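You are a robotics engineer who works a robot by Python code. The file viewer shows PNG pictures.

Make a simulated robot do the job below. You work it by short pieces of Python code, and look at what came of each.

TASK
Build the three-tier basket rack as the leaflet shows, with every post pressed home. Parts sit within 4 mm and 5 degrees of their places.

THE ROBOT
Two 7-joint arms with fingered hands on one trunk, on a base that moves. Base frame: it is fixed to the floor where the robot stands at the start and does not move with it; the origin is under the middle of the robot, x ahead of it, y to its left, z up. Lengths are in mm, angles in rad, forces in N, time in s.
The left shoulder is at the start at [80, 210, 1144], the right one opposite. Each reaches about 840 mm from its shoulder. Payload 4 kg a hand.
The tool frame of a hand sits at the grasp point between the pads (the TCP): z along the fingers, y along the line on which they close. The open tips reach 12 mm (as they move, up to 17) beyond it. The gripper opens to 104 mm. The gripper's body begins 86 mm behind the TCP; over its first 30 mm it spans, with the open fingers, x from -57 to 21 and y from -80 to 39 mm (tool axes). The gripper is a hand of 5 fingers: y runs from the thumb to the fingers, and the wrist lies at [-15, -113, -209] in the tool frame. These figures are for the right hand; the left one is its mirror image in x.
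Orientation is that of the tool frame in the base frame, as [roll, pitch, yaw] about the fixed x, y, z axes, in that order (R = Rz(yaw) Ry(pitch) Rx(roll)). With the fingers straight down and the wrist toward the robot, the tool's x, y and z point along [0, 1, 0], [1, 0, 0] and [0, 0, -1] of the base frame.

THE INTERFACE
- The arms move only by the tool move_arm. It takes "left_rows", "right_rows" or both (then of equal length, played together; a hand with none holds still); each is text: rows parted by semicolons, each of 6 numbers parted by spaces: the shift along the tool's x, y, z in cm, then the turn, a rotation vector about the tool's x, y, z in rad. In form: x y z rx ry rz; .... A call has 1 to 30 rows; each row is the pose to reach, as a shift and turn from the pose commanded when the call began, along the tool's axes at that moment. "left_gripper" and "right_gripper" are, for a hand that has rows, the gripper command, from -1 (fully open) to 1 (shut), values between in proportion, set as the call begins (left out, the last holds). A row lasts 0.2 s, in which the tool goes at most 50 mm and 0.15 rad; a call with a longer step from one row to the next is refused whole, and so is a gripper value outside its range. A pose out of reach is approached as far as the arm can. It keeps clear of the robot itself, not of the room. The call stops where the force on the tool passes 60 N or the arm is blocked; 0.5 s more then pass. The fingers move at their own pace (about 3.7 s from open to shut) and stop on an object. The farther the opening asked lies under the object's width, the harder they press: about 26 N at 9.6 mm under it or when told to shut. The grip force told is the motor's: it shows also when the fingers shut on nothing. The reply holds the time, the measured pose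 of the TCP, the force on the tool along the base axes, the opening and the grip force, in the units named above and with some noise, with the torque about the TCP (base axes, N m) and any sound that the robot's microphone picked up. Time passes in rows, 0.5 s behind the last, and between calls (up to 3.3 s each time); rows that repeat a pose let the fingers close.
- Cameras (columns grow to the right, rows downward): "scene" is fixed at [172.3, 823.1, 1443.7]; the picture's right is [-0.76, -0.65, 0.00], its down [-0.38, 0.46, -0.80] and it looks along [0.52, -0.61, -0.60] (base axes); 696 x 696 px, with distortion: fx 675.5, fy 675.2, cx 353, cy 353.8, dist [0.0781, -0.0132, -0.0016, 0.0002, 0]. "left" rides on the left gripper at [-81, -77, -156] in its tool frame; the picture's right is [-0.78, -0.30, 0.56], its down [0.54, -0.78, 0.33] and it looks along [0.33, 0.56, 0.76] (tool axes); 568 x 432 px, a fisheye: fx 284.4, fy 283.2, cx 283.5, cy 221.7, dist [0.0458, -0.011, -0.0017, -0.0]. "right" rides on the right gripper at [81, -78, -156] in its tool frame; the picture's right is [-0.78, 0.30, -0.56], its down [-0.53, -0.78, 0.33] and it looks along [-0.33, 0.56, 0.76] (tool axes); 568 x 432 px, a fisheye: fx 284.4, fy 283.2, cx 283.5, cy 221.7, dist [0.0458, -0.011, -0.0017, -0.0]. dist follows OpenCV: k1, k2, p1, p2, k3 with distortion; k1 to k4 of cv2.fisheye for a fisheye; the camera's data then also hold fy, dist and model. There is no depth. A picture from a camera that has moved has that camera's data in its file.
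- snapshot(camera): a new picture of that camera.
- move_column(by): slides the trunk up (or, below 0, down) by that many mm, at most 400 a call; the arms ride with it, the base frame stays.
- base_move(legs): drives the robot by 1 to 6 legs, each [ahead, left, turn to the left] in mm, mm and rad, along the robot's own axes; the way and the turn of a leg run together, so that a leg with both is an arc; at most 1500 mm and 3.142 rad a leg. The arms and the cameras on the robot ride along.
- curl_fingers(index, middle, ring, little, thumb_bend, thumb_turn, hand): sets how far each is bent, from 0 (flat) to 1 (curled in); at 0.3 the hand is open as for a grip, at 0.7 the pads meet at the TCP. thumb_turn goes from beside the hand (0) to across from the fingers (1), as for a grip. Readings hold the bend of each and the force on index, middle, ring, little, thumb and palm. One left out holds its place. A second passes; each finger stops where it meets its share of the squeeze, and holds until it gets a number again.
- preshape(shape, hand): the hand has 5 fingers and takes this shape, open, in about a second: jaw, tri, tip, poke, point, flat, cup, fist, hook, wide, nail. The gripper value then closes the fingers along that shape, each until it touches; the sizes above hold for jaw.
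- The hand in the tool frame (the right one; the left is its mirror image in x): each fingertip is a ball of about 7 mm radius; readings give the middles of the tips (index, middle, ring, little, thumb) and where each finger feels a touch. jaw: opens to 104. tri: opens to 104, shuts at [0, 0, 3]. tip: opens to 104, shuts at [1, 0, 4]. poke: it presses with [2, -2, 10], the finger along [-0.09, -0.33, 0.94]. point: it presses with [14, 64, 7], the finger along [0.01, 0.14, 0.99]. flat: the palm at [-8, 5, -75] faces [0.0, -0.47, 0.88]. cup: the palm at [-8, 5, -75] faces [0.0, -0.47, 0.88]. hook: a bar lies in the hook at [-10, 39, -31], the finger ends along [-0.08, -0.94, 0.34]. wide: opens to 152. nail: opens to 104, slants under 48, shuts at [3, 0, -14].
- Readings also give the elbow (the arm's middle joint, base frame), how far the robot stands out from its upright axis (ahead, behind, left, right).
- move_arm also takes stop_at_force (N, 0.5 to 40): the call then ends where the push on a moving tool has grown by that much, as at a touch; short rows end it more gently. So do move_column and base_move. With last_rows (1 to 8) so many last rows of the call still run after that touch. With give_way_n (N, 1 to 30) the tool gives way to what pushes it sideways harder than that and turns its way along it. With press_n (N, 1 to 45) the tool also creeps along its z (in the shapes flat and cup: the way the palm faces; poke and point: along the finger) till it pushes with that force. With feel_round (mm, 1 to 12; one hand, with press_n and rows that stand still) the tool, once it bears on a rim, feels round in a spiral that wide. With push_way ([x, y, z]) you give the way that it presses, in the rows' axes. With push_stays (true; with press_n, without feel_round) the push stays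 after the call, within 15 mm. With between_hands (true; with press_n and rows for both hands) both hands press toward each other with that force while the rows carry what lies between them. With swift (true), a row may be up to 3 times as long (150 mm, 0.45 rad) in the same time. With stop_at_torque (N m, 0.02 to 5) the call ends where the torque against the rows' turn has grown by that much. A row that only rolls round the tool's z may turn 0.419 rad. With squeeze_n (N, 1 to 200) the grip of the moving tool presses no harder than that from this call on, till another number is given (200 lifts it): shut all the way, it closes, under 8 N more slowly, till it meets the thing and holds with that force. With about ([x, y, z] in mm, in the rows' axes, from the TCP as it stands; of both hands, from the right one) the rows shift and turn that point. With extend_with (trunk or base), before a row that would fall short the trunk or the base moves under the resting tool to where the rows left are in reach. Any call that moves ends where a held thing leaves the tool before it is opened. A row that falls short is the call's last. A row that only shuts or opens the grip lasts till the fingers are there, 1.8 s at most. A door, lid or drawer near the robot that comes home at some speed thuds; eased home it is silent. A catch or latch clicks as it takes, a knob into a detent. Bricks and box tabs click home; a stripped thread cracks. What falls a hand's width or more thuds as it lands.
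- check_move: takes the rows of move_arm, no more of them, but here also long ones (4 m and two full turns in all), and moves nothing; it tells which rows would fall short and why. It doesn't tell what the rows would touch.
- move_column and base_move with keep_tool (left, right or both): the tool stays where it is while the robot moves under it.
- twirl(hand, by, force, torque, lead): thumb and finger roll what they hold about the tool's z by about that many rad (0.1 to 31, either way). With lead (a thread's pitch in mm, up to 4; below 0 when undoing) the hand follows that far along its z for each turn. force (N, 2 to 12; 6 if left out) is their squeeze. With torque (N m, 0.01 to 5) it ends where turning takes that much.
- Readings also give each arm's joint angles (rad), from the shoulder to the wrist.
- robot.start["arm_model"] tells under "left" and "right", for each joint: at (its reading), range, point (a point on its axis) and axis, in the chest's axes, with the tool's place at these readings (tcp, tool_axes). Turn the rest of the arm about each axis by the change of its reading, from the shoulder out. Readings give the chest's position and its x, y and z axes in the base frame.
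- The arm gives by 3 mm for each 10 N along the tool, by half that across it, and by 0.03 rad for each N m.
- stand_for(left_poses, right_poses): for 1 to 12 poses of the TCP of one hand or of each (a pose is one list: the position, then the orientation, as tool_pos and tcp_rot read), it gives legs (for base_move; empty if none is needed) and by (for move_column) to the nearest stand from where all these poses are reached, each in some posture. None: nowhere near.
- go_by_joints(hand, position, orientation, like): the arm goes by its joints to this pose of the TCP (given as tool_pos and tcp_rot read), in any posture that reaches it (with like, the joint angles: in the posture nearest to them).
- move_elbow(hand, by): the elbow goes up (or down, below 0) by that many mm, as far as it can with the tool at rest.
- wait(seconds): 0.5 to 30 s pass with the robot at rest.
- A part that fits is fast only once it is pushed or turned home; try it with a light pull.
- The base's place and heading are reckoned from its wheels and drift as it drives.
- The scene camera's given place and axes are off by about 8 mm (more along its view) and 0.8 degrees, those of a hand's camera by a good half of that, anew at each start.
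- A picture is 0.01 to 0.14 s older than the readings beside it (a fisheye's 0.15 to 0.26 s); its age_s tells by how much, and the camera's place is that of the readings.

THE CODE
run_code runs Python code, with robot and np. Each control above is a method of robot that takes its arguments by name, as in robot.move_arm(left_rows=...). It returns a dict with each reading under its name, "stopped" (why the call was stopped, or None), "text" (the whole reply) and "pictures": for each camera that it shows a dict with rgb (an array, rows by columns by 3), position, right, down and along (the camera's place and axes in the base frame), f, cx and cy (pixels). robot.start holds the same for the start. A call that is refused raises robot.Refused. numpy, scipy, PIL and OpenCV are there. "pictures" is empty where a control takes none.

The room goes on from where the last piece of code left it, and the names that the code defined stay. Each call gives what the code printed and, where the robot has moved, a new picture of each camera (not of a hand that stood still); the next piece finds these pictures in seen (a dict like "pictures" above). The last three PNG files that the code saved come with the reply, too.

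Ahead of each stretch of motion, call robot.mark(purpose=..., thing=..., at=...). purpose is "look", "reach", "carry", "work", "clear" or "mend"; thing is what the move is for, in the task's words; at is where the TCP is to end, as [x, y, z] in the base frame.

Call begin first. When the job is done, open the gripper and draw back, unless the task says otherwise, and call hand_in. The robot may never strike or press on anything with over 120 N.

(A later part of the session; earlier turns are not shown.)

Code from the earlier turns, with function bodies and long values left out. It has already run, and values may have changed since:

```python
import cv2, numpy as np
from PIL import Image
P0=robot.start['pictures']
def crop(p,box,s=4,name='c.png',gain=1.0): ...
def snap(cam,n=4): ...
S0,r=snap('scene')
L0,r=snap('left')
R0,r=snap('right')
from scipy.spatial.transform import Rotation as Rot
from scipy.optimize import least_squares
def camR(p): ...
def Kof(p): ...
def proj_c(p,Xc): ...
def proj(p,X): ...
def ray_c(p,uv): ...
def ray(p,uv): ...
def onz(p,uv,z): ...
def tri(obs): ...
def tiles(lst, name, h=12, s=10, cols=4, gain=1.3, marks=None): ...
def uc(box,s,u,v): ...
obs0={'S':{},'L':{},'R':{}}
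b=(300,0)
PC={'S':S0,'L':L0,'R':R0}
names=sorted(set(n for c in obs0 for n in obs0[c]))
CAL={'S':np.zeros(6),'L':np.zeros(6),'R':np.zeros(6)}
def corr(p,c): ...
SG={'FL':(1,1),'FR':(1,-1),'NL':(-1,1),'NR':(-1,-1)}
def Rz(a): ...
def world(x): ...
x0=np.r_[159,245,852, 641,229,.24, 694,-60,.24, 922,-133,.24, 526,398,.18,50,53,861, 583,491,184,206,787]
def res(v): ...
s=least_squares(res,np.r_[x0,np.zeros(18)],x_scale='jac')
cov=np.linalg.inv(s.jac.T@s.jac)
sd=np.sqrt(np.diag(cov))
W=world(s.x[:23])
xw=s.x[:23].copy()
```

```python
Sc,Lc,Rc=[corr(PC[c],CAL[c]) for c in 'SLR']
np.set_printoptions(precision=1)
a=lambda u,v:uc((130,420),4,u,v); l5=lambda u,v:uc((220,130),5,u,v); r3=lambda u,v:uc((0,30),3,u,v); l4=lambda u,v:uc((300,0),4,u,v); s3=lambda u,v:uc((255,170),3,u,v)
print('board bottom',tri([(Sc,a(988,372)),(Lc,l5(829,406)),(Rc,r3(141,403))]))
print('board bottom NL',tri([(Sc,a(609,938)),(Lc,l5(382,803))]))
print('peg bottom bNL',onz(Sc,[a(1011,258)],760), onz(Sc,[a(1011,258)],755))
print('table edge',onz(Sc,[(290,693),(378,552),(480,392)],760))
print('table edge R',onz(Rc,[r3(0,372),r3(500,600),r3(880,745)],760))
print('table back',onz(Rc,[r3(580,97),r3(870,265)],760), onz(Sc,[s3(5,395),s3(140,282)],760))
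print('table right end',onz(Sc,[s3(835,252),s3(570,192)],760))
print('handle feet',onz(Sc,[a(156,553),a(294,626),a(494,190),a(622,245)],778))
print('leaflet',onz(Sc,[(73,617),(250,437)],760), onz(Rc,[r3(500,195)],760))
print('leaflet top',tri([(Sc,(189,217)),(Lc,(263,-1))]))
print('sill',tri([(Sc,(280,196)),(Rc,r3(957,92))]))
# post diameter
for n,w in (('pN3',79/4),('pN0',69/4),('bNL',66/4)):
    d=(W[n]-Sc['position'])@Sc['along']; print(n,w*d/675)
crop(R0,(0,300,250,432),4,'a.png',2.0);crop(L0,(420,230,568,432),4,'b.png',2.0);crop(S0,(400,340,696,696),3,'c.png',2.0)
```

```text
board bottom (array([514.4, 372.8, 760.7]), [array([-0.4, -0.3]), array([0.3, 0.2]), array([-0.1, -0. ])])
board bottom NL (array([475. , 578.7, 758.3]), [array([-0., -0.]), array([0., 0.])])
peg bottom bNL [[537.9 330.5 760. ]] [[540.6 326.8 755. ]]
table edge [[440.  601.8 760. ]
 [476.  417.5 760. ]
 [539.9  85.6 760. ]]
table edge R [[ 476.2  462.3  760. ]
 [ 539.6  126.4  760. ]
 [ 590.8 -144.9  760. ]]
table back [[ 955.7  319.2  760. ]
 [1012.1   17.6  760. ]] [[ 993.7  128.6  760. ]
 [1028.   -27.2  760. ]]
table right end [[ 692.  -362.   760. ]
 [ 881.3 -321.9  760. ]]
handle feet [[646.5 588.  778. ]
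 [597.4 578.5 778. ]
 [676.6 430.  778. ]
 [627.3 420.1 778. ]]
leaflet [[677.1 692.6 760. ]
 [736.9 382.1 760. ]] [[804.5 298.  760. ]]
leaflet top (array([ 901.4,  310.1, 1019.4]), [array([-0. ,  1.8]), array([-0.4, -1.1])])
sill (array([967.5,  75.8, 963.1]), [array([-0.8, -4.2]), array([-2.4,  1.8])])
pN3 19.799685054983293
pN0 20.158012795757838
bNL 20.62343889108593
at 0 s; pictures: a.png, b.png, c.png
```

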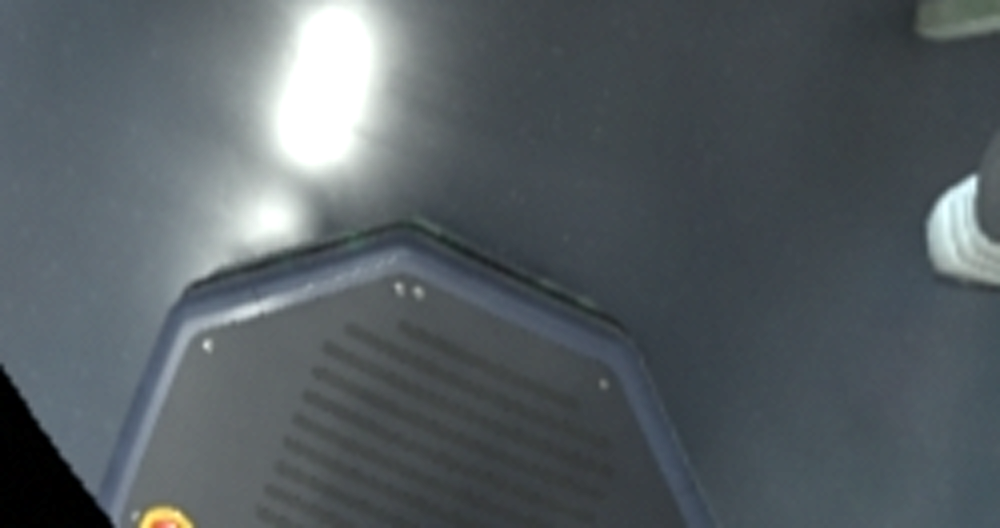

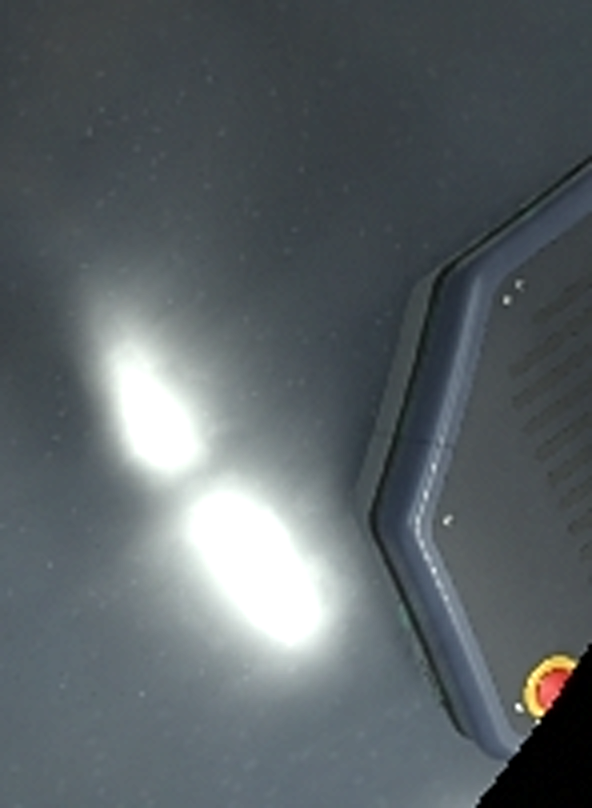

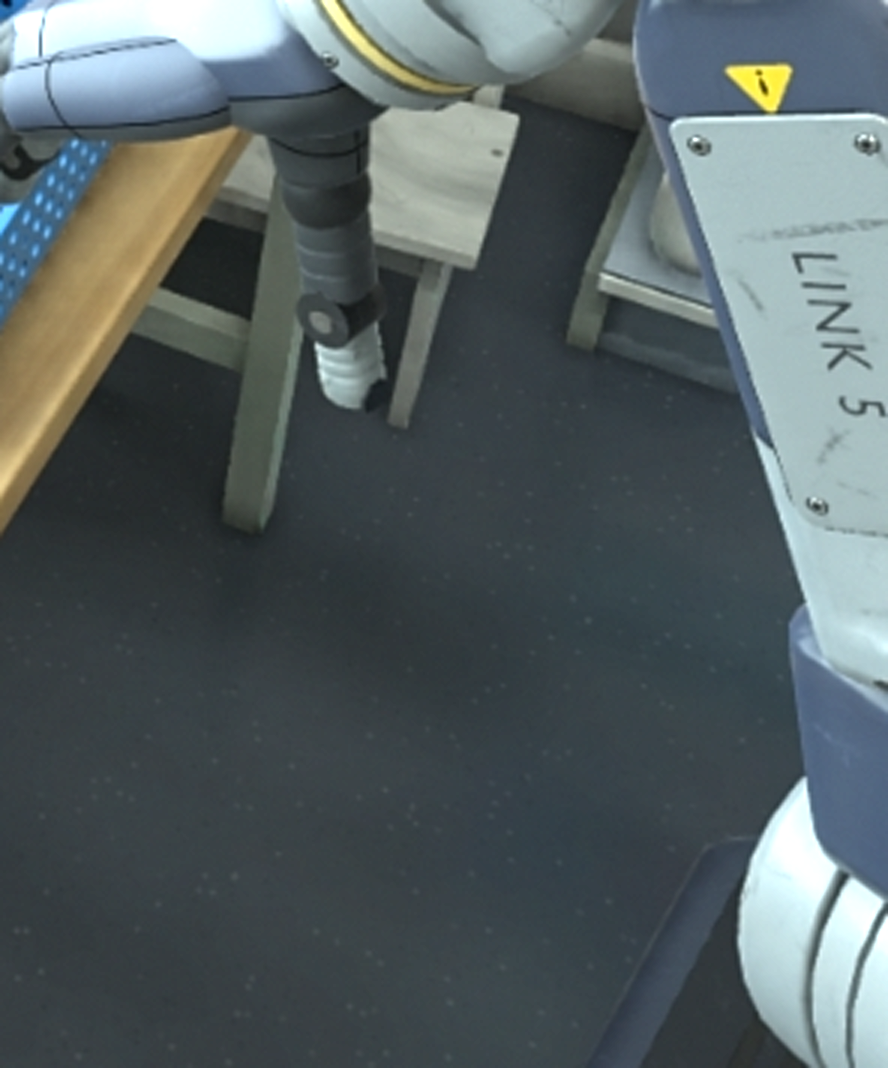

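```python
c3=lambda u,v:uc((400,340),3,u,v)
print('table leg R',onz(Sc,[c3(240,530)],0),'stool leg',onz(Sc,[c3(400,428)],0),'shelf',onz(Sc,[c3(590,350),c3(735,395)],0))
print('table leg L',onz(Lc,[(378,312)],0), onz(Rc,[(28,230)],0))
print('base corner',tri([(Rc,uc((0,300),4,410,222)),(Lc,uc((420,230),4,372,520))]),tri([(Rc,uc((0,300),4,625,328)),(Lc,uc((420,230),4,440,270))]))
AM=robot.start['arm_model']
def fk_chest(h,q,full=False):
    m=AM[h];T=np.eye(4);pts=[];axs=[]
    for i in range(7):
        p=np.array(m['point'][i]);ax=np.array(m['axis'][i]);ax=ax/np.linalg.norm(ax)
        pts.append(T[:3,:3]@p+T[:3,3]);axs.append(T[:3,:3]@ax)
        R=cv2.Rodrigues(ax*(q[i]-m['at'][i]))[0];A=np.eye(4);A[:3,:3]=R;A[:3,3]=p-R@p;T=T@A
    pos=T[:3,:3]@np.array(m['tcp'])+T[:3,3];R=T[:3,:3]@np.array(m['tool_axes']).T
    return (pos,R,np.array(pts),np.array(axs)) if full else (pos,R)
def ik(h,pos,R,q0=None,it=150):
    m=AM[h];rg=np.array(m['range']);q=np.array(m['at'] if q0 is None else q0,float);mid=rg.mean(1);hw=(rg[:,1]-rg[:,0])/2
    for k in range(it):
        p,Rc_,pts,axs=fk_chest(h,q,True)
        e=np.r_[(pos-p)/300,cv2.Rodrigues(R@Rc_.T)[0].ravel()]
        J=np.vstack([np.cross(axs,p-pts).T/300,axs.T])
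        Ji=J.T@np.linalg.inv(J@J.T+1e-3*np.eye(6))
        g=-((q-mid)/hw)**7*0.15*(k<it-25)
        dq=Ji@e+(np.eye(7)-Ji@J)@g
        dq*=min(1,0.2/(np.abs(dq).max()+1e-9))
        q=np.clip(q+dq,rg[:,0],rg[:,1])
    return q,np.linalg.norm(e[:3])*300,np.linalg.norm(e[3:]),np.min(np.minimum(q-rg[:,0],rg[:,1]-q))
RD=np.array([[0,1,0],[1,0,0],[0,0,-1.]]).T
def Rdown(yaw,tilt=0): # yaw of the tool's y; tilt>0 : fingers point forward
    return Rz(yaw)@Rot.from_euler('y',-tilt).as_matrix()@RD
def to_chest(stand,pos,R):
    x,y,a,z=stand; return Rz(-a)@(np.array(pos)-[x,y,z]),Rz(-a)@R
for h in ('left','right'):
    p,R,pts,axs=fk_chest(h,AM[h]['at'],True)
    print(np.linalg.norm(pts[3]-pts[1]),np.linalg.norm(pts[5]-pts[3]),R.T@(pts[5]-p),R.T@axs[6])
np.set_printoptions(precision=2)
for stand in [(250,30,.2,1144),(250,30,.2,1250)]:
  print(stand)
  for n,z in [('pN3',840),('pF0',840),('pN0',1100),('gFL',905),('gNL',905),('gFR',905),('gNR',905),('gFR',1080),('gNL',1080),('gNR',1080)]:
    out=[]
    for yaw in (-1.4,-1.0,-.6,-.2,.2,.6):
        q,e,er,mg=ik('left',*to_chest(stand,[*W[n][:2],z],Rdown(yaw)))
        out.append('%5.2f'%mg if e<1 and er<.01 else ' x%3d'%e)
    print(n,z,' '.join(out))
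```

```text
table leg R [[ 684.4 -302.9    0. ]] stool leg [[ 635.1 -503.1    0. ]] shelf [[ 545.4 -713.     0. ]
 [ 418.6 -744.9    0. ]]
table leg L [[502.9 629.4   0. ]] [[499.6 621.8   0. ]]
base corner (array([201.9, 189.9, 331.6]), [array([-33.9,   5.7]), array([ 14.9, -36.1])]) (array([  118.5,  -448.2, -1753.3]), [array([-5.7, -7.3]), array([ 9.1, -0.8])])
300.737842647047 300.6891085490129 [  15.  -113.5 -209.2] [ 0.  -0.6 -0.8]
300.63501126781625 300.736928227978 [ -15.  -113.4 -209.3] [0.  0.6 0.8]
(250, 30, 0.2, 1144)
pN3 840  0.35  0.21  0.20  0.21  0.26  0.37
pF0 840  0.53  0.38  0.34  0.31  0.37  0.38
pN0 1100  0.18  0.28  0.34  0.31  0.29  0.29
gFL 905  0.69  0.76  0.73  0.62  0.49  0.39
gNL 905  0.69  0.55  0.47  0.49  0.38  0.29
gFR 905  x 48  0.44  0.58  0.51  0.13  x178
gNR 905  0.86  0.83  0.69  0.52  0.38  0.25
gFR 1080  x116  0.21  0.40  0.30  x 83  x213
gNL 1080  0.55  0.49  0.38  0.25  0.13  0.04
gNR 1080  0.54  0.52  0.45  0.36  0.24  0.11
(250, 30, 0.2, 1250)
pN3 840  0.41  0.27  0.27  0.34  0.52  0.72
pF0 840  0.54  0.39  0.37  0.53  0.64  0.60
pN0 1100  0.35  0.30  0.26  0.24  0.23  0.18
gFL 905  0.78  0.87  0.85  0.71  0.50  0.28
gNL 905  0.74  0.66  0.59  0.45  0.25  0.12
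gFR 905  x132  0.24  0.42  0.33  x 50  x221
gNR 905  0.89  1.00  0.84  0.64  0.48  0.19
gFR 1080  x 49  0.44  0.58  0.50  0.12  x176
gNL 1080  0.70  0.55  0.48  0.43  0.30  0.21
gNR 1080  0.76  0.74  0.63  0.49  0.35  0.20
at 0 s; pictures: none, as the robot has not moved
```

```python
def NT(n,t,a=.19): return (Rz(a)@[n,t,0])[:2]
def bpt(c,n,t,z): return np.r_[np.array(c[:2])+NT(n,t,c[2]),z]
B,G,O=xw[3:6],xw[6:9],xw[9:12]
def test(st,zc,lst):
    out=[]
    for h,p,yaw in lst:
        q,e,er,mg=ik(h,*to_chest((*st,zc),p,Rdown(yaw)))
        el=fk_chest(h,q,True)[2][3][2]+zc
        out.append('%4.2f(%4d,%.1f)'%(mg,el,q[3]) if e<1 and er<.01 else ' x%3d'%e)
    print(zc,' '.join(out))
for n,t in [(280,-110),(280,-160),(300,-180)]:
    st=(*NT(n,t),.22);print(n,t,np.array(st))
    test(st,1230,[('left',[*W[k][:2],z],y) for k,z,y in [('pN3',840,.19),('pF3',840,.19),('pN0',840,.19),('gFL',905,.19),('gFR',905,.19),('gNL',905,.19),('gNR',905,.19)]])
    test(st,1230,[('left',bpt(O,0,125,828),.25-1.57),('right',bpt(O,0,-125,828),.25+1.57),('left',bpt(G,0,125,1000),.25-1.57),('right',bpt(G,0,-125,1000),.25+1.57)])
    test(st,1300,[('left',[*W[k][:2],z],y) for k,z,y in [('pN1',840,.19),('pF1',840,.19),('pN0',840,.19),('gFL',1060,.19),('gFR',1060,.19),('gNL',1060,.19),('gNR',1060,.19)]])
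    test(st,1330,[('left',bpt(B,80,80,828),.24),('right',bpt(B,-80,-80,828),.24),('left',bpt(G,80,80,1150),.24),('right',bpt(G,-80,-80,1150),.24)])
# handle bar height
a=lambda u,v:uc((130,420),4,u,v)
for f0,f1,uv in [((597.4,578.5),(627.3,420.1),a(440,312)),((646.5,588),(676.6,430),a(310,243))]:
    d=ray(Sc,uv)[0];nn=np.r_[NT(1,0),0];t=(np.r_[f0,0]-Sc['position'])@nn/(d@nn);print(Sc['position']+t*d)
```

```text
280 -110 [295.74 -55.14   0.22]
1230 0.43( 949,1.4) 0.54( 958,1.3) 0.47( 931,1.9) 0.43( 994,1.8) 0.55(1089,0.9) 0.23( 935,2.2) 0.26(1103,1.3)
1230 0.01(1115,0.0)  x173 0.73(1118,1.8) 0.20(1335,1.7)
1300 0.63( 999,1.6) 0.71(1000,1.5) 0.69(1004,1.8) 0.53(1266,1.9) 0.46(1241,1.0) 0.27(1349,2.3) 0.38(1329,1.4)
1330 0.83(1030,1.5) 0.72(1031,1.3) 0.47(1368,1.7)  x  3
280 -160 [ 305.18 -104.24    0.22]
1230 0.47( 969,1.2) 0.58( 980,1.1) 0.43( 930,1.8) 0.47( 978,1.9) 0.49(1074,1.2) 0.26( 978,2.3) 0.16(1061,1.5)
1230 0.28(1088,0.3)  x111 0.71(1124,1.9) 0.25(1329,1.8)
1300 0.60(1002,1.5) 0.70(1006,1.4) 0.63(1000,1.6) 0.55(1248,1.9) 0.46(1255,1.2) 0.14(1338,2.4) 0.38(1340,1.6)
1330 0.81(1032,1.4) 0.69(1041,1.1) 0.49(1362,1.9) 0.04(1245,2.5)
300 -180 [ 328.6  -120.1     0.22]
1230 0.45( 976,1.1) 0.56( 986,1.0) 0.38( 930,1.8) 0.45( 960,2.0) 0.43(1067,1.3) 0.18( 987,2.4) 0.08( 973,1.6)
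1230 0.54(1066,0.6) 0.18(1093,0.2) 0.64(1126,1.9) 0.25(1329,1.9)
1300 0.55(1004,1.4) 0.65(1008,1.3) 0.58( 999,1.6) 0.53(1252,2.0) 0.46(1275,1.4) 0.04(1340,2.5) 0.36(1349,1.7)
1330 0.81(1031,1.4) 0.67(1046,1.1) 0.47(1366,2.0) 0.02(1175,2.5)
[611.54 504.95 832.17]
[661.25 511.31 831.49]
at 0 s; pictures: none, as the robot has not moved
```

```python
def leg_to(cur,goal):
    d=(Rz(-cur[2])@[goal[0]-cur[0],goal[1]-cur[1],0])[:2];th=goal[2]-cur[2]
    if abs(th)>1e-4:
        V=np.array([[np.sin(th),-(1-np.cos(th))],[1-np.cos(th),np.sin(th)]])/th;d=np.linalg.solve(V,d)
    return [float(d[0]),float(d[1]),float(th)]
goal=(*NT(310,-160),.22)
robot.mark(purpose='reach',thing='posts',at=[610,416,1037])
r=robot.base_move(legs=[leg_to((0,0,0),goal)])
print(r['text']);last=r
```

```text
time: 2.7
left_tool_pos: [606.0, 418.6, 1035.7]
left_tcp_rot: [-3.137, 0.001, 1.794]
left_force: [-0.4, -0.1, -1.3]
left_moment: [0.02, 0.01, -0.03]
left_width: 103.6
left_gripper_force: 0.0
left_shape: jaw
left_bend: [0.3, 0.3, 0.3, 0.3, 0.3, 0.97]
left_finger forces: [0.0, 0.1, 0.0, 0.0, 0.0, 0.1]
left_fingertips: [[-5.9, 57.2, 2.8], [11.6, 59.2, 3.6], [28.5, 59.6, -0.2], [42.7, 57.6, -19.3], [-0.3, -59.8, 2.5]]
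left_joint angles: [1.319, 1.044, -0.469, 1.866, 1.08, -2.012, -0.072]
left_elbow: [359.3, 375.6, 977.8]
right_tool_pos: [735.7, 49.9, 1080.0]
right_tcp_rot: [-3.138, 0.001, 1.794]
right_force: [0.2, 0.6, 0.6]
right_moment: [0.01, 0.01, -0.01]
right_width: 103.5
right_gripper_force: 0.1
right_shape: jaw
right_bend: [0.3, 0.3, 0.3, 0.3, 0.3, 0.97]
right_finger forces: [0.0, 0.0, 0.0, 0.0, 0.1, 0.1]
right_fingertips: [[6.1, 58.3, 3.3], [-10.9, 58.4, 4.1], [-27.6, 58.8, -0.3], [-43.3, 57.5, -19.2], [-0.4, -58.3, 1.4]]
right_joint angles: [-1.171, 1.204, 0.433, 1.693, -1.042, -2.012, 0.035]
right_elbow: [496.1, -15.3, 1020.4]
trunk travel left (down, up): [-519.0, 321.0]
robot x, y, heading: [330.8, -96.0, 0.219]
stands out: [502.0, 270.0, 527.0, 293.0]
chest position: [334.5, -94.9, 1143.9]
chest axes: [[0.9749, 0.2227, -0.0025], [-0.2227, 0.9749, -0.0018], [0.0021, 0.0023, 1.0]]
at 3 s; pictures: scene, right, left
```

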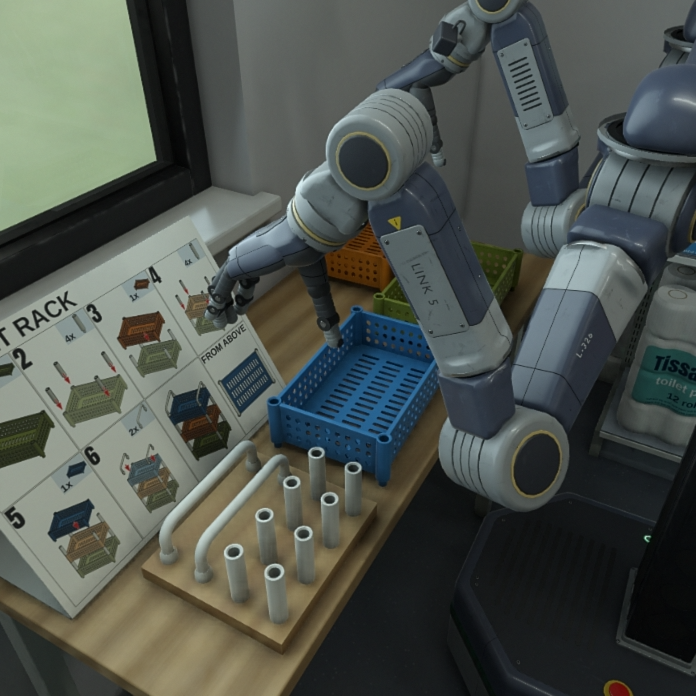

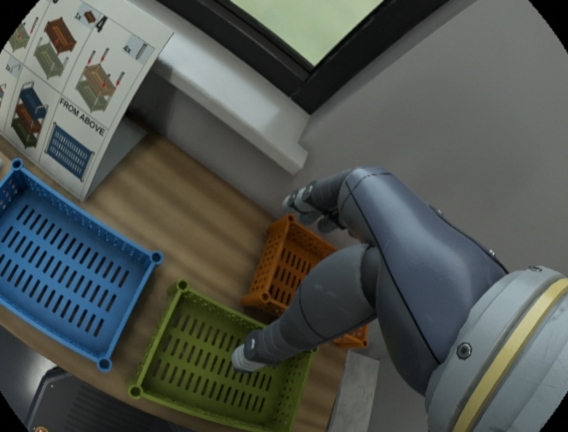

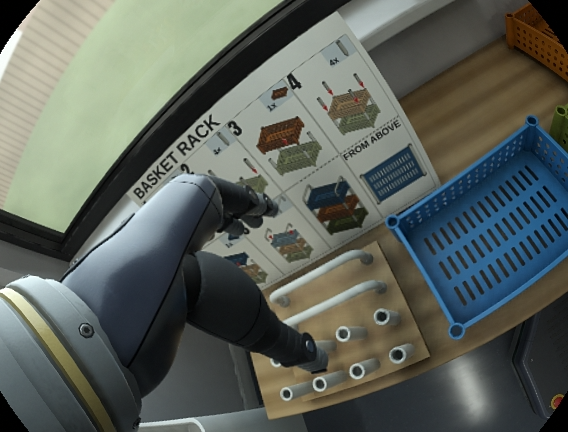

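```python
from scipy.ndimage import map_coordinates
from scipy.optimize import minimize
def sample(p,X,ch=None):
    uv=proj(p,X);im=p['rgb'].astype(np.float32)
    g=im.max(2) if ch is None else im@np.array(ch,np.float32)
    return map_coordinates(g,[uv[:,1],uv[:,0]],order=1,mode='nearest')
def rectify(p,c,e1=(0,-1,0),e2=(-1,0,0),h=20,s=5,h2=None):
    h2=h2 or h
    a=(np.arange(int(2*h*s))+.5)/s-h;b=(np.arange(int(2*h2*s))+.5)/s-h2;A,Bb=np.meshgrid(a,b)
    X=np.array(c)+A.reshape(-1,1)*np.array(e1)+Bb.reshape(-1,1)*np.array(e2)
    uv=proj(p,X).astype(np.float32)
    return cv2.remap(p['rgb'],uv[:,0].reshape(A.shape),uv[:,1].reshape(A.shape),cv2.INTER_CUBIC)
CH={'p':(0,0,1),'b':(-.7,0,1),'g':(0,1,-.8),'o':(1,0,-.8)}
def findring(p,X,kind,rng=8):
    s=4;h=13+rng
    t=rectify(p,X,h=h,s=s).astype(np.float32)@np.array(CH[kind],np.float32)
    a=(np.arange(26*s)+.5)/s-13;rr=np.hypot(*np.meshgrid(a,a))
    T=np.exp(-(rr-8.8)**2/(2*1.3**2)).astype(np.float32);m=(rr<(12 if kind=='p' else 11.3)).astype(np.float32)
    sc=cv2.matchTemplate(t,T,cv2.TM_CCOEFF_NORMED,mask=m);sc=np.nan_to_num(sc,nan=-1,posinf=-1,neginf=-1)
    j,i=np.unravel_index(sc.argmax(),sc.shape)
    Y=np.array(X)+np.array([-(j/s-rng),-(i/s-rng),0]);return Y,proj(p,Y)[0],float(sc.max())
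def ringtiles(lst,name,cols=6):
    ts=[]
    for p,X,lab in lst:
        t=np.clip(rectify(p,X,h=18,s=5)*1.3,0,255).astype(np.uint8)
        cv2.circle(t,(90,90),51,(255,0,0),1);cv2.drawMarker(t,(90,90),(255,0,0),0,8,1);cv2.putText(t,lab,(3,14),0,.45,(255,255,0),1);t[0]=255;t[:,0]=255;ts.append(t)
    while len(ts)%cols: ts.append(np.zeros_like(ts[0]))
    Image.fromarray(np.vstack([np.hstack(ts[i:i+cols]) for i in range(0,len(ts),cols)])).save(name)
L1,_=snap('left');R1,_=snap('right')
VIEWS=[dict(c=c,p=PC[c],st=0,obs=obs0[c]) for c in 'SLR']
lst=[]
for v in VIEWS:
    q=corr(v['p'],CAL[v['c']])
    for n in list(v['obs']):
        if n[0]!='w' and not(v['c']=='R' and n[0]=='o'):
            Y,uv,sc=findring(q,W[n],n[0],4)
            if np.linalg.norm(uv-v['obs'][n])<1: v['obs'][n]=uv
            else: print('keep',v['c'],n,uv-v['obs'][n])
for c,p,ns in [('L',L1,'pF0 pF1 pN0 pN1 pN2 pN3 bFL bNL bFR gFL'),('R',R1,'bFL bFR bNR gFL gNL oNL oNR')]:
    q=corr(p,CAL[c]);o={}
    for n in ns.split():
        Y,uv,sc=findring(q,W[n],n[0],14);o[n]=uv;print(c,n,Y-W[n],round(sc,2));lst.append((q,Y,c+n))
    VIEWS.append(dict(c=c,p=p,st=1,obs=o))
ringtiles(lst,'a.png')
crop(L1,(220,10,450,290),4,'b.png',1.3)
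```

```text
keep S oNR [-1.2   0.27]
L pF0 [ 1.5  -4.25  0.  ] 0.87
L pF1 [ 1.5  -4.25  0.  ] 0.85
L pN0 [ 1.75 -4.    0.  ] 0.87
L pN1 [ 1.75 -4.5   0.  ] 0.88
L pN2 [ 1.75 -4.5   0.  ] 0.88
L pN3 [ 2.  -4.5  0. ] 0.83
L bFL [ 0.75 -4.5   0.  ] 0.72
L bNL [ 2.5 -4.5  0. ] 0.71
L bFR [ 0.5 -2.   0. ] 0.52
L gFL [ 1.5 -2.5  0. ] 0.79
R bFL [ 2.25 -0.75  0.  ] 0.65
R bFR [1.5 0.  0. ] 0.62
R bNR [3. 0. 0.] 0.69
R gFL [ 2.5 -1.   0. ] 0.78
R gNL [ 2.75 -1.    0.  ] 0.83
R oNL [ 2.75 -1.5   0.  ] 0.58
R oNR [2.75 0.   0.  ] 0.34
at 3 s; pictures: a.png, b.png
```

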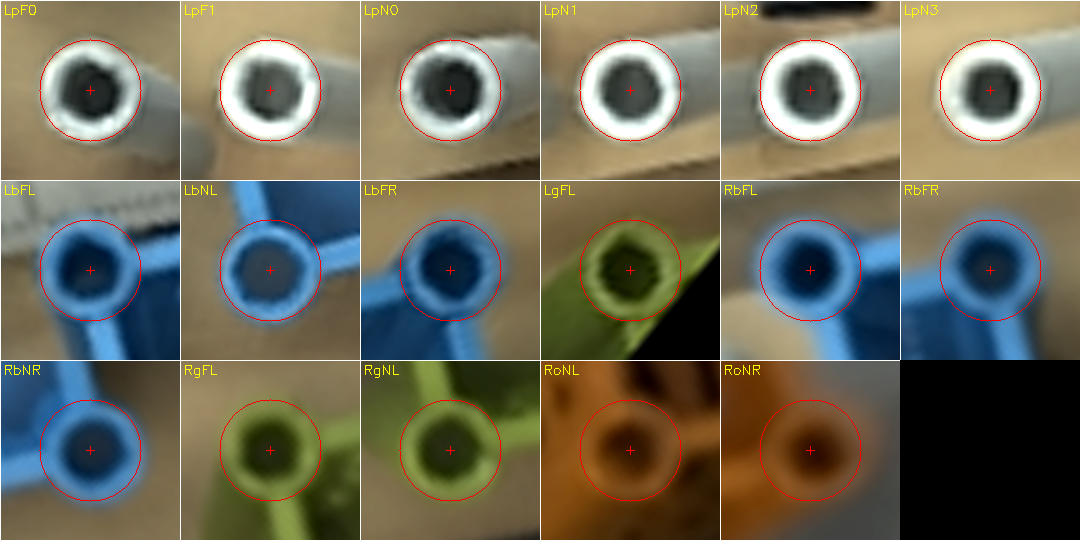

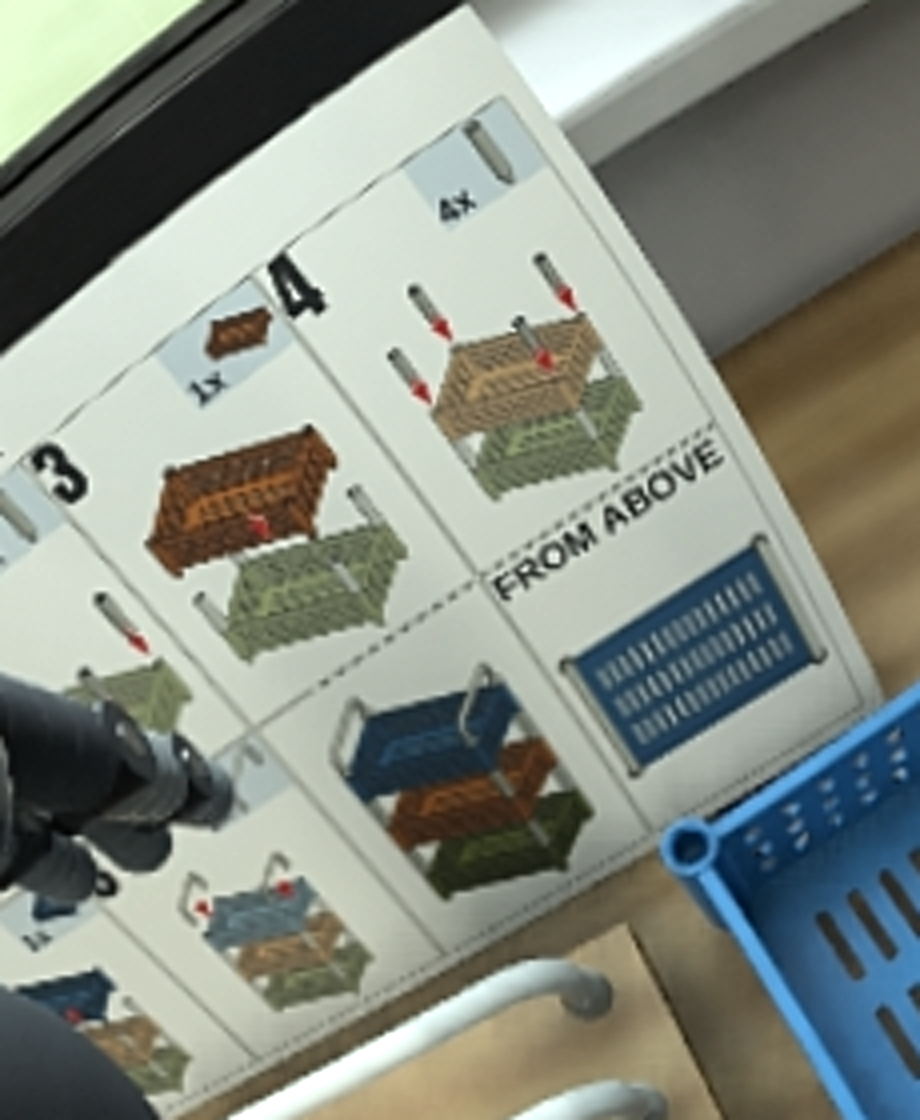

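```python
def shiftcam(p,d,piv=(650,100,0)):
    q=dict(p);R=Rz(d[2]);piv=np.array(piv,float)
    q['position']=R@(p['position']-piv)+piv+[d[0],d[1],0]
    for k in ('right','down','along'): q[k]=R@p[k]
    return q
EXTRA=[]  # (cam, point in tool frame, uv, sigma)
MNT={}
def toolpose(r,h): return np.array(r[h+'_tool_pos'],float),Rot.from_euler('xyz',r[h+'_tcp_rot']).as_matrix()
for c,h in (('L','left'),('R','right')):
    for rr,p in ((robot.start,P0[h]),(last,seen[h]),(last,{'L':L1,'R':R1}[c])):
        t,R=toolpose(rr,h);print(c,R.T@(p['position']-t),(R.T@camR(p)).T.round(4).tolist())
def BA(verbose=True):
    global xw,W,D0
    nv=len(VIEWS)
    def res(v):
        W=world(v[:23]);r=[]
        for i,c in enumerate('SLR'):
            cc=v[23+6*i:29+6*i];k=1 if c=='S' else .55
            r+=list(cc[:3]/(np.array([5,5,8])*k))+list(cc[3:]/(0.009*k))
        r+=list(v[41:44]/[4,4,.008])
        for j,V in enumerate(VIEWS):
            i='SLR'.index(V['c']);e=v[44+6*j:50+6*j]
            q=corr(corr(V['p'],v[23+6*i:29+6*i]),e)
            if V['st']==0:q=shiftcam(q,v[41:44])
            r+=list(e/np.array([.4]*3+[.0015]*3))
            ns=list(V['obs']);d=proj(q,np.array([W[n] for n in ns]))-np.array([V['obs'][n] for n in ns])
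            sg=np.array([0.8 if n[0]=='w' or n[0]=='o' else 0.3 for n in ns])
            r+=list((d/sg[:,None]).ravel())
        for c,X,uv,sg in EXTRA:
            i='SLR'.index(c);r+=list((proj(corr(MNT[c],v[23+6*i:29+6*i]),X)[0]-uv)/sg)
        return np.array(r)
    s=least_squares(res,np.r_[xw,CAL['S'],CAL['L'],CAL['R'],np.zeros(3+6*nv)],x_scale='jac',loss='soft_l1',f_scale=2)
    sd=np.sqrt(np.diag(np.linalg.inv(s.jac.T@s.jac)))
    xw=s.x[:23].copy();W=world(xw);D0=s.x[41:44]
    for i,c in enumerate('SLR'): CAL[c]=s.x[23+6*i:29+6*i]
    with np.printoptions(precision=4):
        print(s.cost,len(s.fun));print(xw.round(3));print(sd[:23].round(3));print(s.x[23:41].reshape(3,6));print(sd[23:41].reshape(3,6));print(D0)
    return s
s=BA()
def tipsoverlay(p,r,h,c,box,name,s=6):
    t,R=toolpose(r,h);im=crop(p,box,s,name,1.8).copy()
    for q,col in ((p,(255,255,0)),(corr(p,CAL[c]),(255,0,0))):
        for f in r[h+'_fingertips']:
            X=t+R@f;d=X-q['position'];d/=np.linalg.norm(d);e1=np.cross(d,[0,0,1]);e1/=np.linalg.norm(e1);e2=np.cross(d,e1)
            an=np.linspace(0,6.283,40)[:,None];uv=proj(q,X+7*(np.cos(an)*e1+np.sin(an)*e2))
            cv2.polylines(im,[((uv-box[:2]+.5)*s-.5).round().astype(np.int32)],True,col,1)
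    Image.fromarray(im).save(name)
tipsoverlay(L1,last,'left','L',(200,180,350,385),'a.png',5)
tipsoverlay(R1,last,'right','R',(215,175,365,385),'b.png',5)
```

```text
L [ -80.41  -78.15 -156.38] [[-0.7765, -0.2968, 0.5559], [0.5348, -0.7768, 0.3324], [0.3332, 0.5554, 0.7619]]
L [ -81.7   -78.81 -157.06] [[-0.7771, -0.2946, 0.5562], [0.5334, -0.7773, 0.3335], [0.334, 0.5559, 0.7612]]
L [ -81.7   -78.81 -157.06] [[-0.7771, -0.2946, 0.5562], [0.5334, -0.7773, 0.3335], [0.334, 0.5559, 0.7612]]
R [  82.43  -80.41 -154.14] [[-0.777, 0.2973, -0.5549], [-0.5349, -0.7765, 0.3329], [-0.3319, 0.5555, 0.7624]]
R [  83.16  -79.38 -156.3 ] [[-0.7761, 0.2968, -0.5564], [-0.5354, -0.7762, 0.3329], [-0.3331, 0.5563, 0.7613]]
R [  83.16  -79.38 -156.3 ] [[-0.7761, 0.2968, -0.5564], [-0.5354, -0.7762, 0.3329], [-0.3331, 0.5563, 0.7613]]
16.216449715234987 193
[ 160.531  250.187  839.363  649.618  225.031    0.243  706.058  -71.558    0.24   937.419 -145.297    0.254  530.944  398.789    0.193   50.418   53.731
  851.137  589.461  492.171  191.185  210.619  775.133]
[1.478 2.274 4.505 2.494 2.233 0.003 3.008 3.887 0.004 4.642 4.738 0.006 2.37  2.383 0.004 0.496 0.497 4.417 2.633 2.929 2.129 2.145 5.149]
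[[ 1.1229  8.4117  6.4325 -0.0058 -0.0021  0.0014]
 [-1.9996  0.5157 -0.5067 -0.0029  0.0033  0.0022]
 [ 2.398  -0.0145  0.8749  0.0019  0.0061  0.0008]]
[[3.2942 3.0375 5.3935 0.0022 0.0032 0.0031]
 [2.1923 2.1227 2.7389 0.0027 0.0027 0.0027]
 [2.5554 2.1558 2.8795 0.0029 0.0026 0.0028]]
[ 1.2499 -2.6228  0.0014]
at 3 s; pictures: a.png, b.png
```

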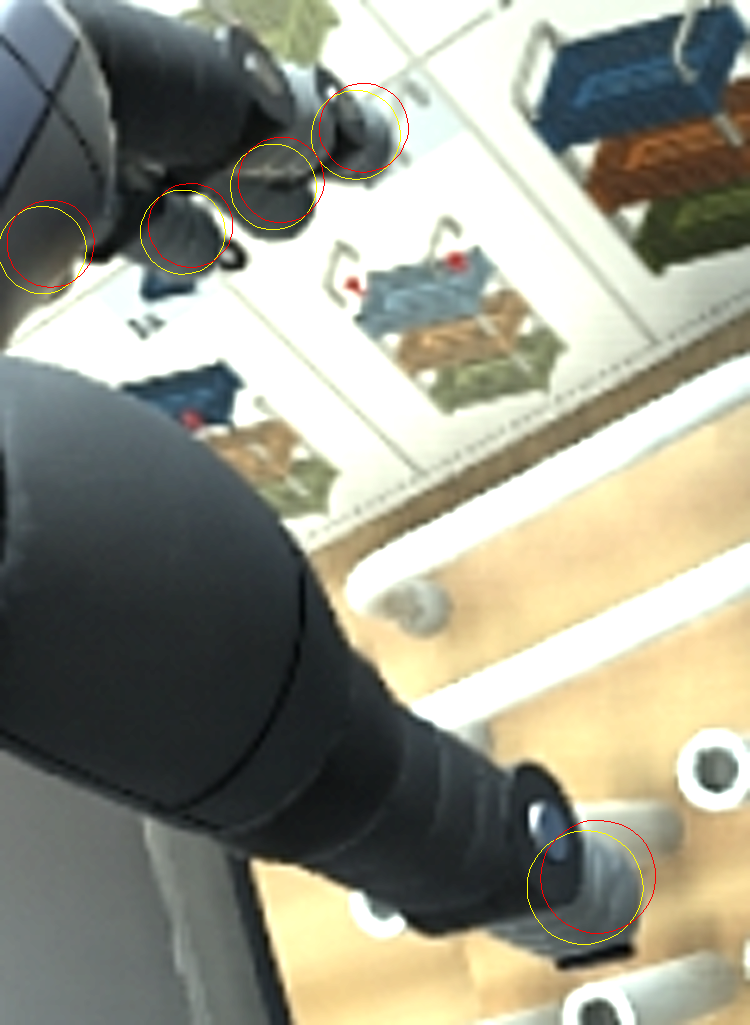

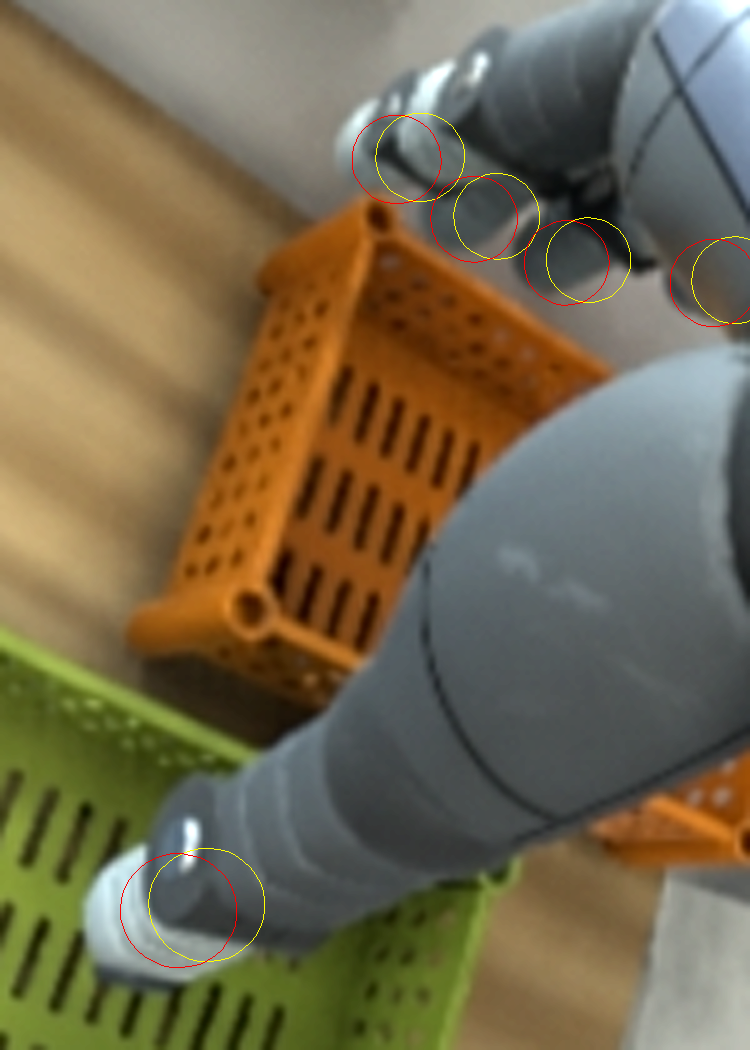

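```python
MNT['L']=dict(L1,position=np.array([-81,-77.5,-156.]),right=np.array([-.7768,-.2958,.556]),down=np.array([.534,-.777,.333]),along=np.array([.3336,.5556,.7616]))
MNT['R']=dict(R1,position=np.array([81,-77.5,-156.]),right=np.array([-.7768,.2958,-.556]),down=np.array([-.534,-.777,.333]),along=np.array([-.3336,.5556,.7616]))
EXTRA.clear()
for c,h,box,pts in (('L','left',(200,180),{0:(352,140),1:(272,197),4:(582,895)}),('R','right',(215,175),{0:(385,155),1:(463,215),4:(158,912)})):
    for i,uv in pts.items(): EXTRA.append((c,np.array(last[h+'_fingertips'][i]),uc(box,5,*uv),1.5))
s=BA()
CMD={h:[np.array(last[h+'_tool_pos'],float),Rdown(0.2235)] for h in ('left','right')}
from scipy.spatial.transform import Slerp
from scipy.ndimage import gaussian_filter1d
def mkpath(start,wps,rad=30):
    P=[np.array(start[0],float)]+[np.array(w[0],float) for w in wps];Rs=[start[1]]+[w[1] for w in wps]
    L=[max(np.linalg.norm(P[i+1]-P[i]),333*Rot.from_matrix(Rs[i].T@Rs[i+1]).magnitude(),1e-3) for i in range(len(P)-1)]
    S=np.r_[0,np.cumsum(L)];sl=Slerp(S,Rot.from_matrix(np.array(Rs)));P=np.array(P)
    lin=lambda s:np.array([np.interp(s,S,P[:,k]) for k in range(3)])
    def f(u):
        s=min(max(u,0),1)*S[-1];p=lin(s)
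        for i in range(1,len(P)-1):
            r=min(rad,L[i-1]/2,L[i]/2)
            if abs(s-S[i])<r:
                t=(s-S[i]+r)/(2*r);p=(1-t)**2*lin(S[i]-r)+2*t*(1-t)*P[i]+t*t*lin(S[i]+r)
        return p,sl(min(s,S[-1])).as_matrix()
    return f,S[-1]
def profile(n,ramp=3):
    v=np.array([min(1,(i+.7)/ramp,(n-i-.3)/ramp) for i in range(n)]);return np.cumsum(v)/v.sum()
def rows_for(h,poses):
    p0,R0_=CMD[h]
    return '; '.join(' '.join('%.4f'%x for x in np.r_[R0_.T@(p-p0)/10,Rot.from_matrix(R0_.T@R).as_rotvec()]) for p,R in poses)
def plan(left=None,right=None,step=45,rad=30,hold=0,ramp=3):
    F={h:mkpath(CMD[h],w,rad) for h,w in (('left',left),('right',right)) if w}
    Lm=max(v[1] for v in F.values());n=1
    while np.diff(np.r_[0,profile(n,ramp)]).max()*Lm>step:n+=1
    return {h:[f(u) for u in list(profile(n,ramp))+[1]*hold] for h,(f,_) in F.items()}
def show(r,hs=('left','right'),more=False):
    print('t',r.get('time'),'stopped:',r['stopped'])
    known=set(robot.start)|{'pictures'}
    for k in r:
        if k not in known: print('  ',k,r[k])
    for h in hs:
        t,R=toolpose(r,h)
        print(h,'pos',t,'d_cmd',(t-CMD[h][0]).round(1),'drot(mrad)',(Rot.from_matrix(R@CMD[h][1].T).as_rotvec()*1000).round(0),'F',r[h+'_force'],'M',r[h+'_moment'],'w',r[h+'_width'],'g',r[h+'_gripper_force'])
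        print('   ff',r[h+'_finger forces'],'elbow',r[h+'_elbow'],'q',np.round(r[h+'_joint angles'],2))
        if more: print('   tips',r[h+'_fingertips'])
    print('chest',r['chest position'])
def go(left=None,right=None,step=45,rad=30,hold=0,ramp=3,check=False,more=False,**kw):
    global last
    Pn=plan(left,right,step,rad,hold,ramp);a={h+'_rows':rows_for(h,v) for h,v in Pn.items()}
    if check:
        r=robot.check_move(**a);print(len(list(Pn.values())[0]),r['text']);return r
    r=robot.move_arm(**a,**kw);last=r
    for h,v in Pn.items():
        CMD[h]=[v[-1][0].copy(),v[-1][1].copy()]
    show(r,list(Pn),more)
    for h in Pn:
        if r['stopped'] or 'press_n' in kw or 'give_way_n' in kw: CMD[h][0]=np.array(r[h+'_tool_pos'],float)
    return r
def column(by,**kw):
    global last
    z0=last['chest position'][2];r=robot.move_column(by=by,**kw);last=r
    for h in CMD:
        if kw.get('keep_tool') not in (h,'both'): CMD[h][0][2]+=by
    show(r);return r
B,G,O=xw[3:6],xw[6:9],xw[9:12]
st=(334.5,-95,.2235)
for zc in (1144,1200,1240):
    test(st,zc,[('left',[*W[k][:2],z],y) for k,z,y in [('pN3',840,.19),('pF3',840,.19),('pN0',840,.19),('gFL',905,.19),('gFR',905,.19),('gNL',905,.19),('gNR',905,.19)]])
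    test(st,zc,[('left',bpt(O,0,125,825),.25-1.57),('right',bpt(O,0,-125,825),.25+1.57),('right',[*NT(850,-520),960],1.82),('left',bpt(G,0,125,1000),.25-1.57),('right',bpt(G,0,-125,1000),.25+1.57)])
```

```text
17.724799956894834 205
[ 159.384  248.362  841.774  649.683  223.549    0.242  705.442  -70.928    0.239  935.116 -144.387    0.253  532.017  396.144    0.192   50.066   53.357
  853.445  590.193  488.837  189.842  209.144  777.988]
[1.024 1.492 3.071 1.107 0.764 0.003 1.543 1.831 0.003 2.906 2.672 0.005 0.942 1.423 0.003 0.377 0.359 3.002 1.44  2.008 1.742 1.662 3.667]
[[ 3.1901  6.6536 11.6498 -0.0059 -0.0014  0.0018]
 [-0.1834 -1.0668 -0.9846 -0.0024  0.0034  0.0029]
 [ 2.427   0.5191  1.3075  0.0014  0.0065  0.0013]]
[[2.6853 2.1833 3.6575 0.0022 0.0028 0.0028]
 [0.777  0.8346 1.4074 0.0025 0.0025 0.0021]
 [0.7435 0.8359 1.364  0.0027 0.0024 0.0021]]
[ 3.4496 -2.5695  0.0014]
1144 0.26( 895,1.4) 0.37( 905,1.3) 0.14( 847,2.0) 0.54(1117,2.0) 0.45(1120,1.3) 0.09(1196,2.5) 0.35(1192,1.6)
1144 0.75(1005,0.8) 0.09(1011,0.5) 0.08(1219,0.7) 0.63(1098,1.9) 0.09(1292,1.9)
1200 0.34( 936,1.3) 0.45( 944,1.3) 0.29( 900,1.9) 0.37( 993,2.0) 0.42(1088,1.3) 0.09( 921,2.4) 0.35(1190,1.6)
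1200 0.64(1040,0.7) 0.25(1056,0.4) 0.13(1238,0.7) 0.60(1116,2.0) 0.19(1323,1.9)
1240 0.42( 970,1.2) 0.53( 977,1.2) 0.41( 940,1.8) 0.45( 962,1.9) 0.45(1073,1.2) 0.24( 995,2.3) 0.11( 997,1.5)
1240 0.52(1071,0.6) 0.12(1103,0.2) 0.13(1234,0.7) 0.61(1123,2.0) 0.19(1338,1.9)
at 3 s; pictures: none, as the robot has not moved
```

```python
RP=Rdown(0.192)
tgt=W['pN3']-RP@[2.5,0,0]+[0,0,32]
robot.mark(purpose='reach',thing='post',at=tgt.round().tolist())
r=column(75)
r=robot.preshape(shape='tri',hand='left');last=r;show(r,['left'],True)
RW=([*NT(840,-510),960],Rdown(1.75))
r=go(left=[(tgt+[0,0,40],RP),(tgt,RP)],right=[([*NT(820,-420),1080],Rdown(1.4)),RW],check=True)
```

```text
t 4.2 stopped: None
left pos [ 604.1  419.4 1111.7] d_cmd [-1.9  0.8  1. ] drot(mrad) [-2.  4.  2.] F [-0.3, 0.2, 0.2] M [-0.01, -0.03, -0.01] w 103.6 g 0.1
   ff [0.0, 0.0, 0.1, 0.1, 0.0, 0.0] elbow [360.3, 375.1, 1051.6] q [ 1.32  1.04 -0.47  1.87  1.08 -2.01 -0.07]
right pos [ 736.    49.5 1154.8] d_cmd [ 0.3 -0.4 -0.2] drot(mrad) [-1.  1.  2.] F [0.3, -0.5, 0.0] M [-0.01, 0.0, 0.04] w 103.5 g 0.0
   ff [0.0, 0.1, 0.0, 0.0, 0.1, 0.0] elbow [500.0, -13.3, 1094.9] q [-1.17  1.21  0.44  1.69 -1.04 -2.01  0.03]
chest [333.8, -94.3, 1219.5]
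t 5.1 stopped: None
left pos [ 605.2  419.1 1111.4] d_cmd [-0.8  0.5  0.7] drot(mrad) [-2.  4.  2.] F [-0.9, -0.3, -0.5] M [-0.01, 0.02, 0.0] w 102.1 g 0.1
   ff [0.0, 0.1, 0.1, 0.1, 0.1, 0.0] elbow [363.4, 375.6, 1054.0] q [ 1.32  1.04 -0.47  1.87  1.08 -2.01 -0.07]
   tips [[-8.6, 58.6, 3.6], [9.5, 59.1, 3.6], [24.7, -6.7, -52.8], [37.5, -8.7, -55.8], [-0.3, -59.8, 2.5]]
chest [333.8, -94.2, 1219.5]
15 every row is in reach
left fingertips at the last pose, as now bent (base frame): [[558.0, 552.0, 884.0], [555.0, 569.0, 883.0], [488.0, 573.0, 941.0], [484.0, 584.0, 943.0], [441.0, 538.0, 886.0]]
right fingertips at the last pose, as now bent (base frame): [[903.0, -288.0, 958.0], [920.0, -284.0, 957.0], [936.0, -281.0, 961.0], [952.0, -280.0, 980.0], [930.0, -402.0, 959.0]]
at 5 s; pictures: scene, right, left
```

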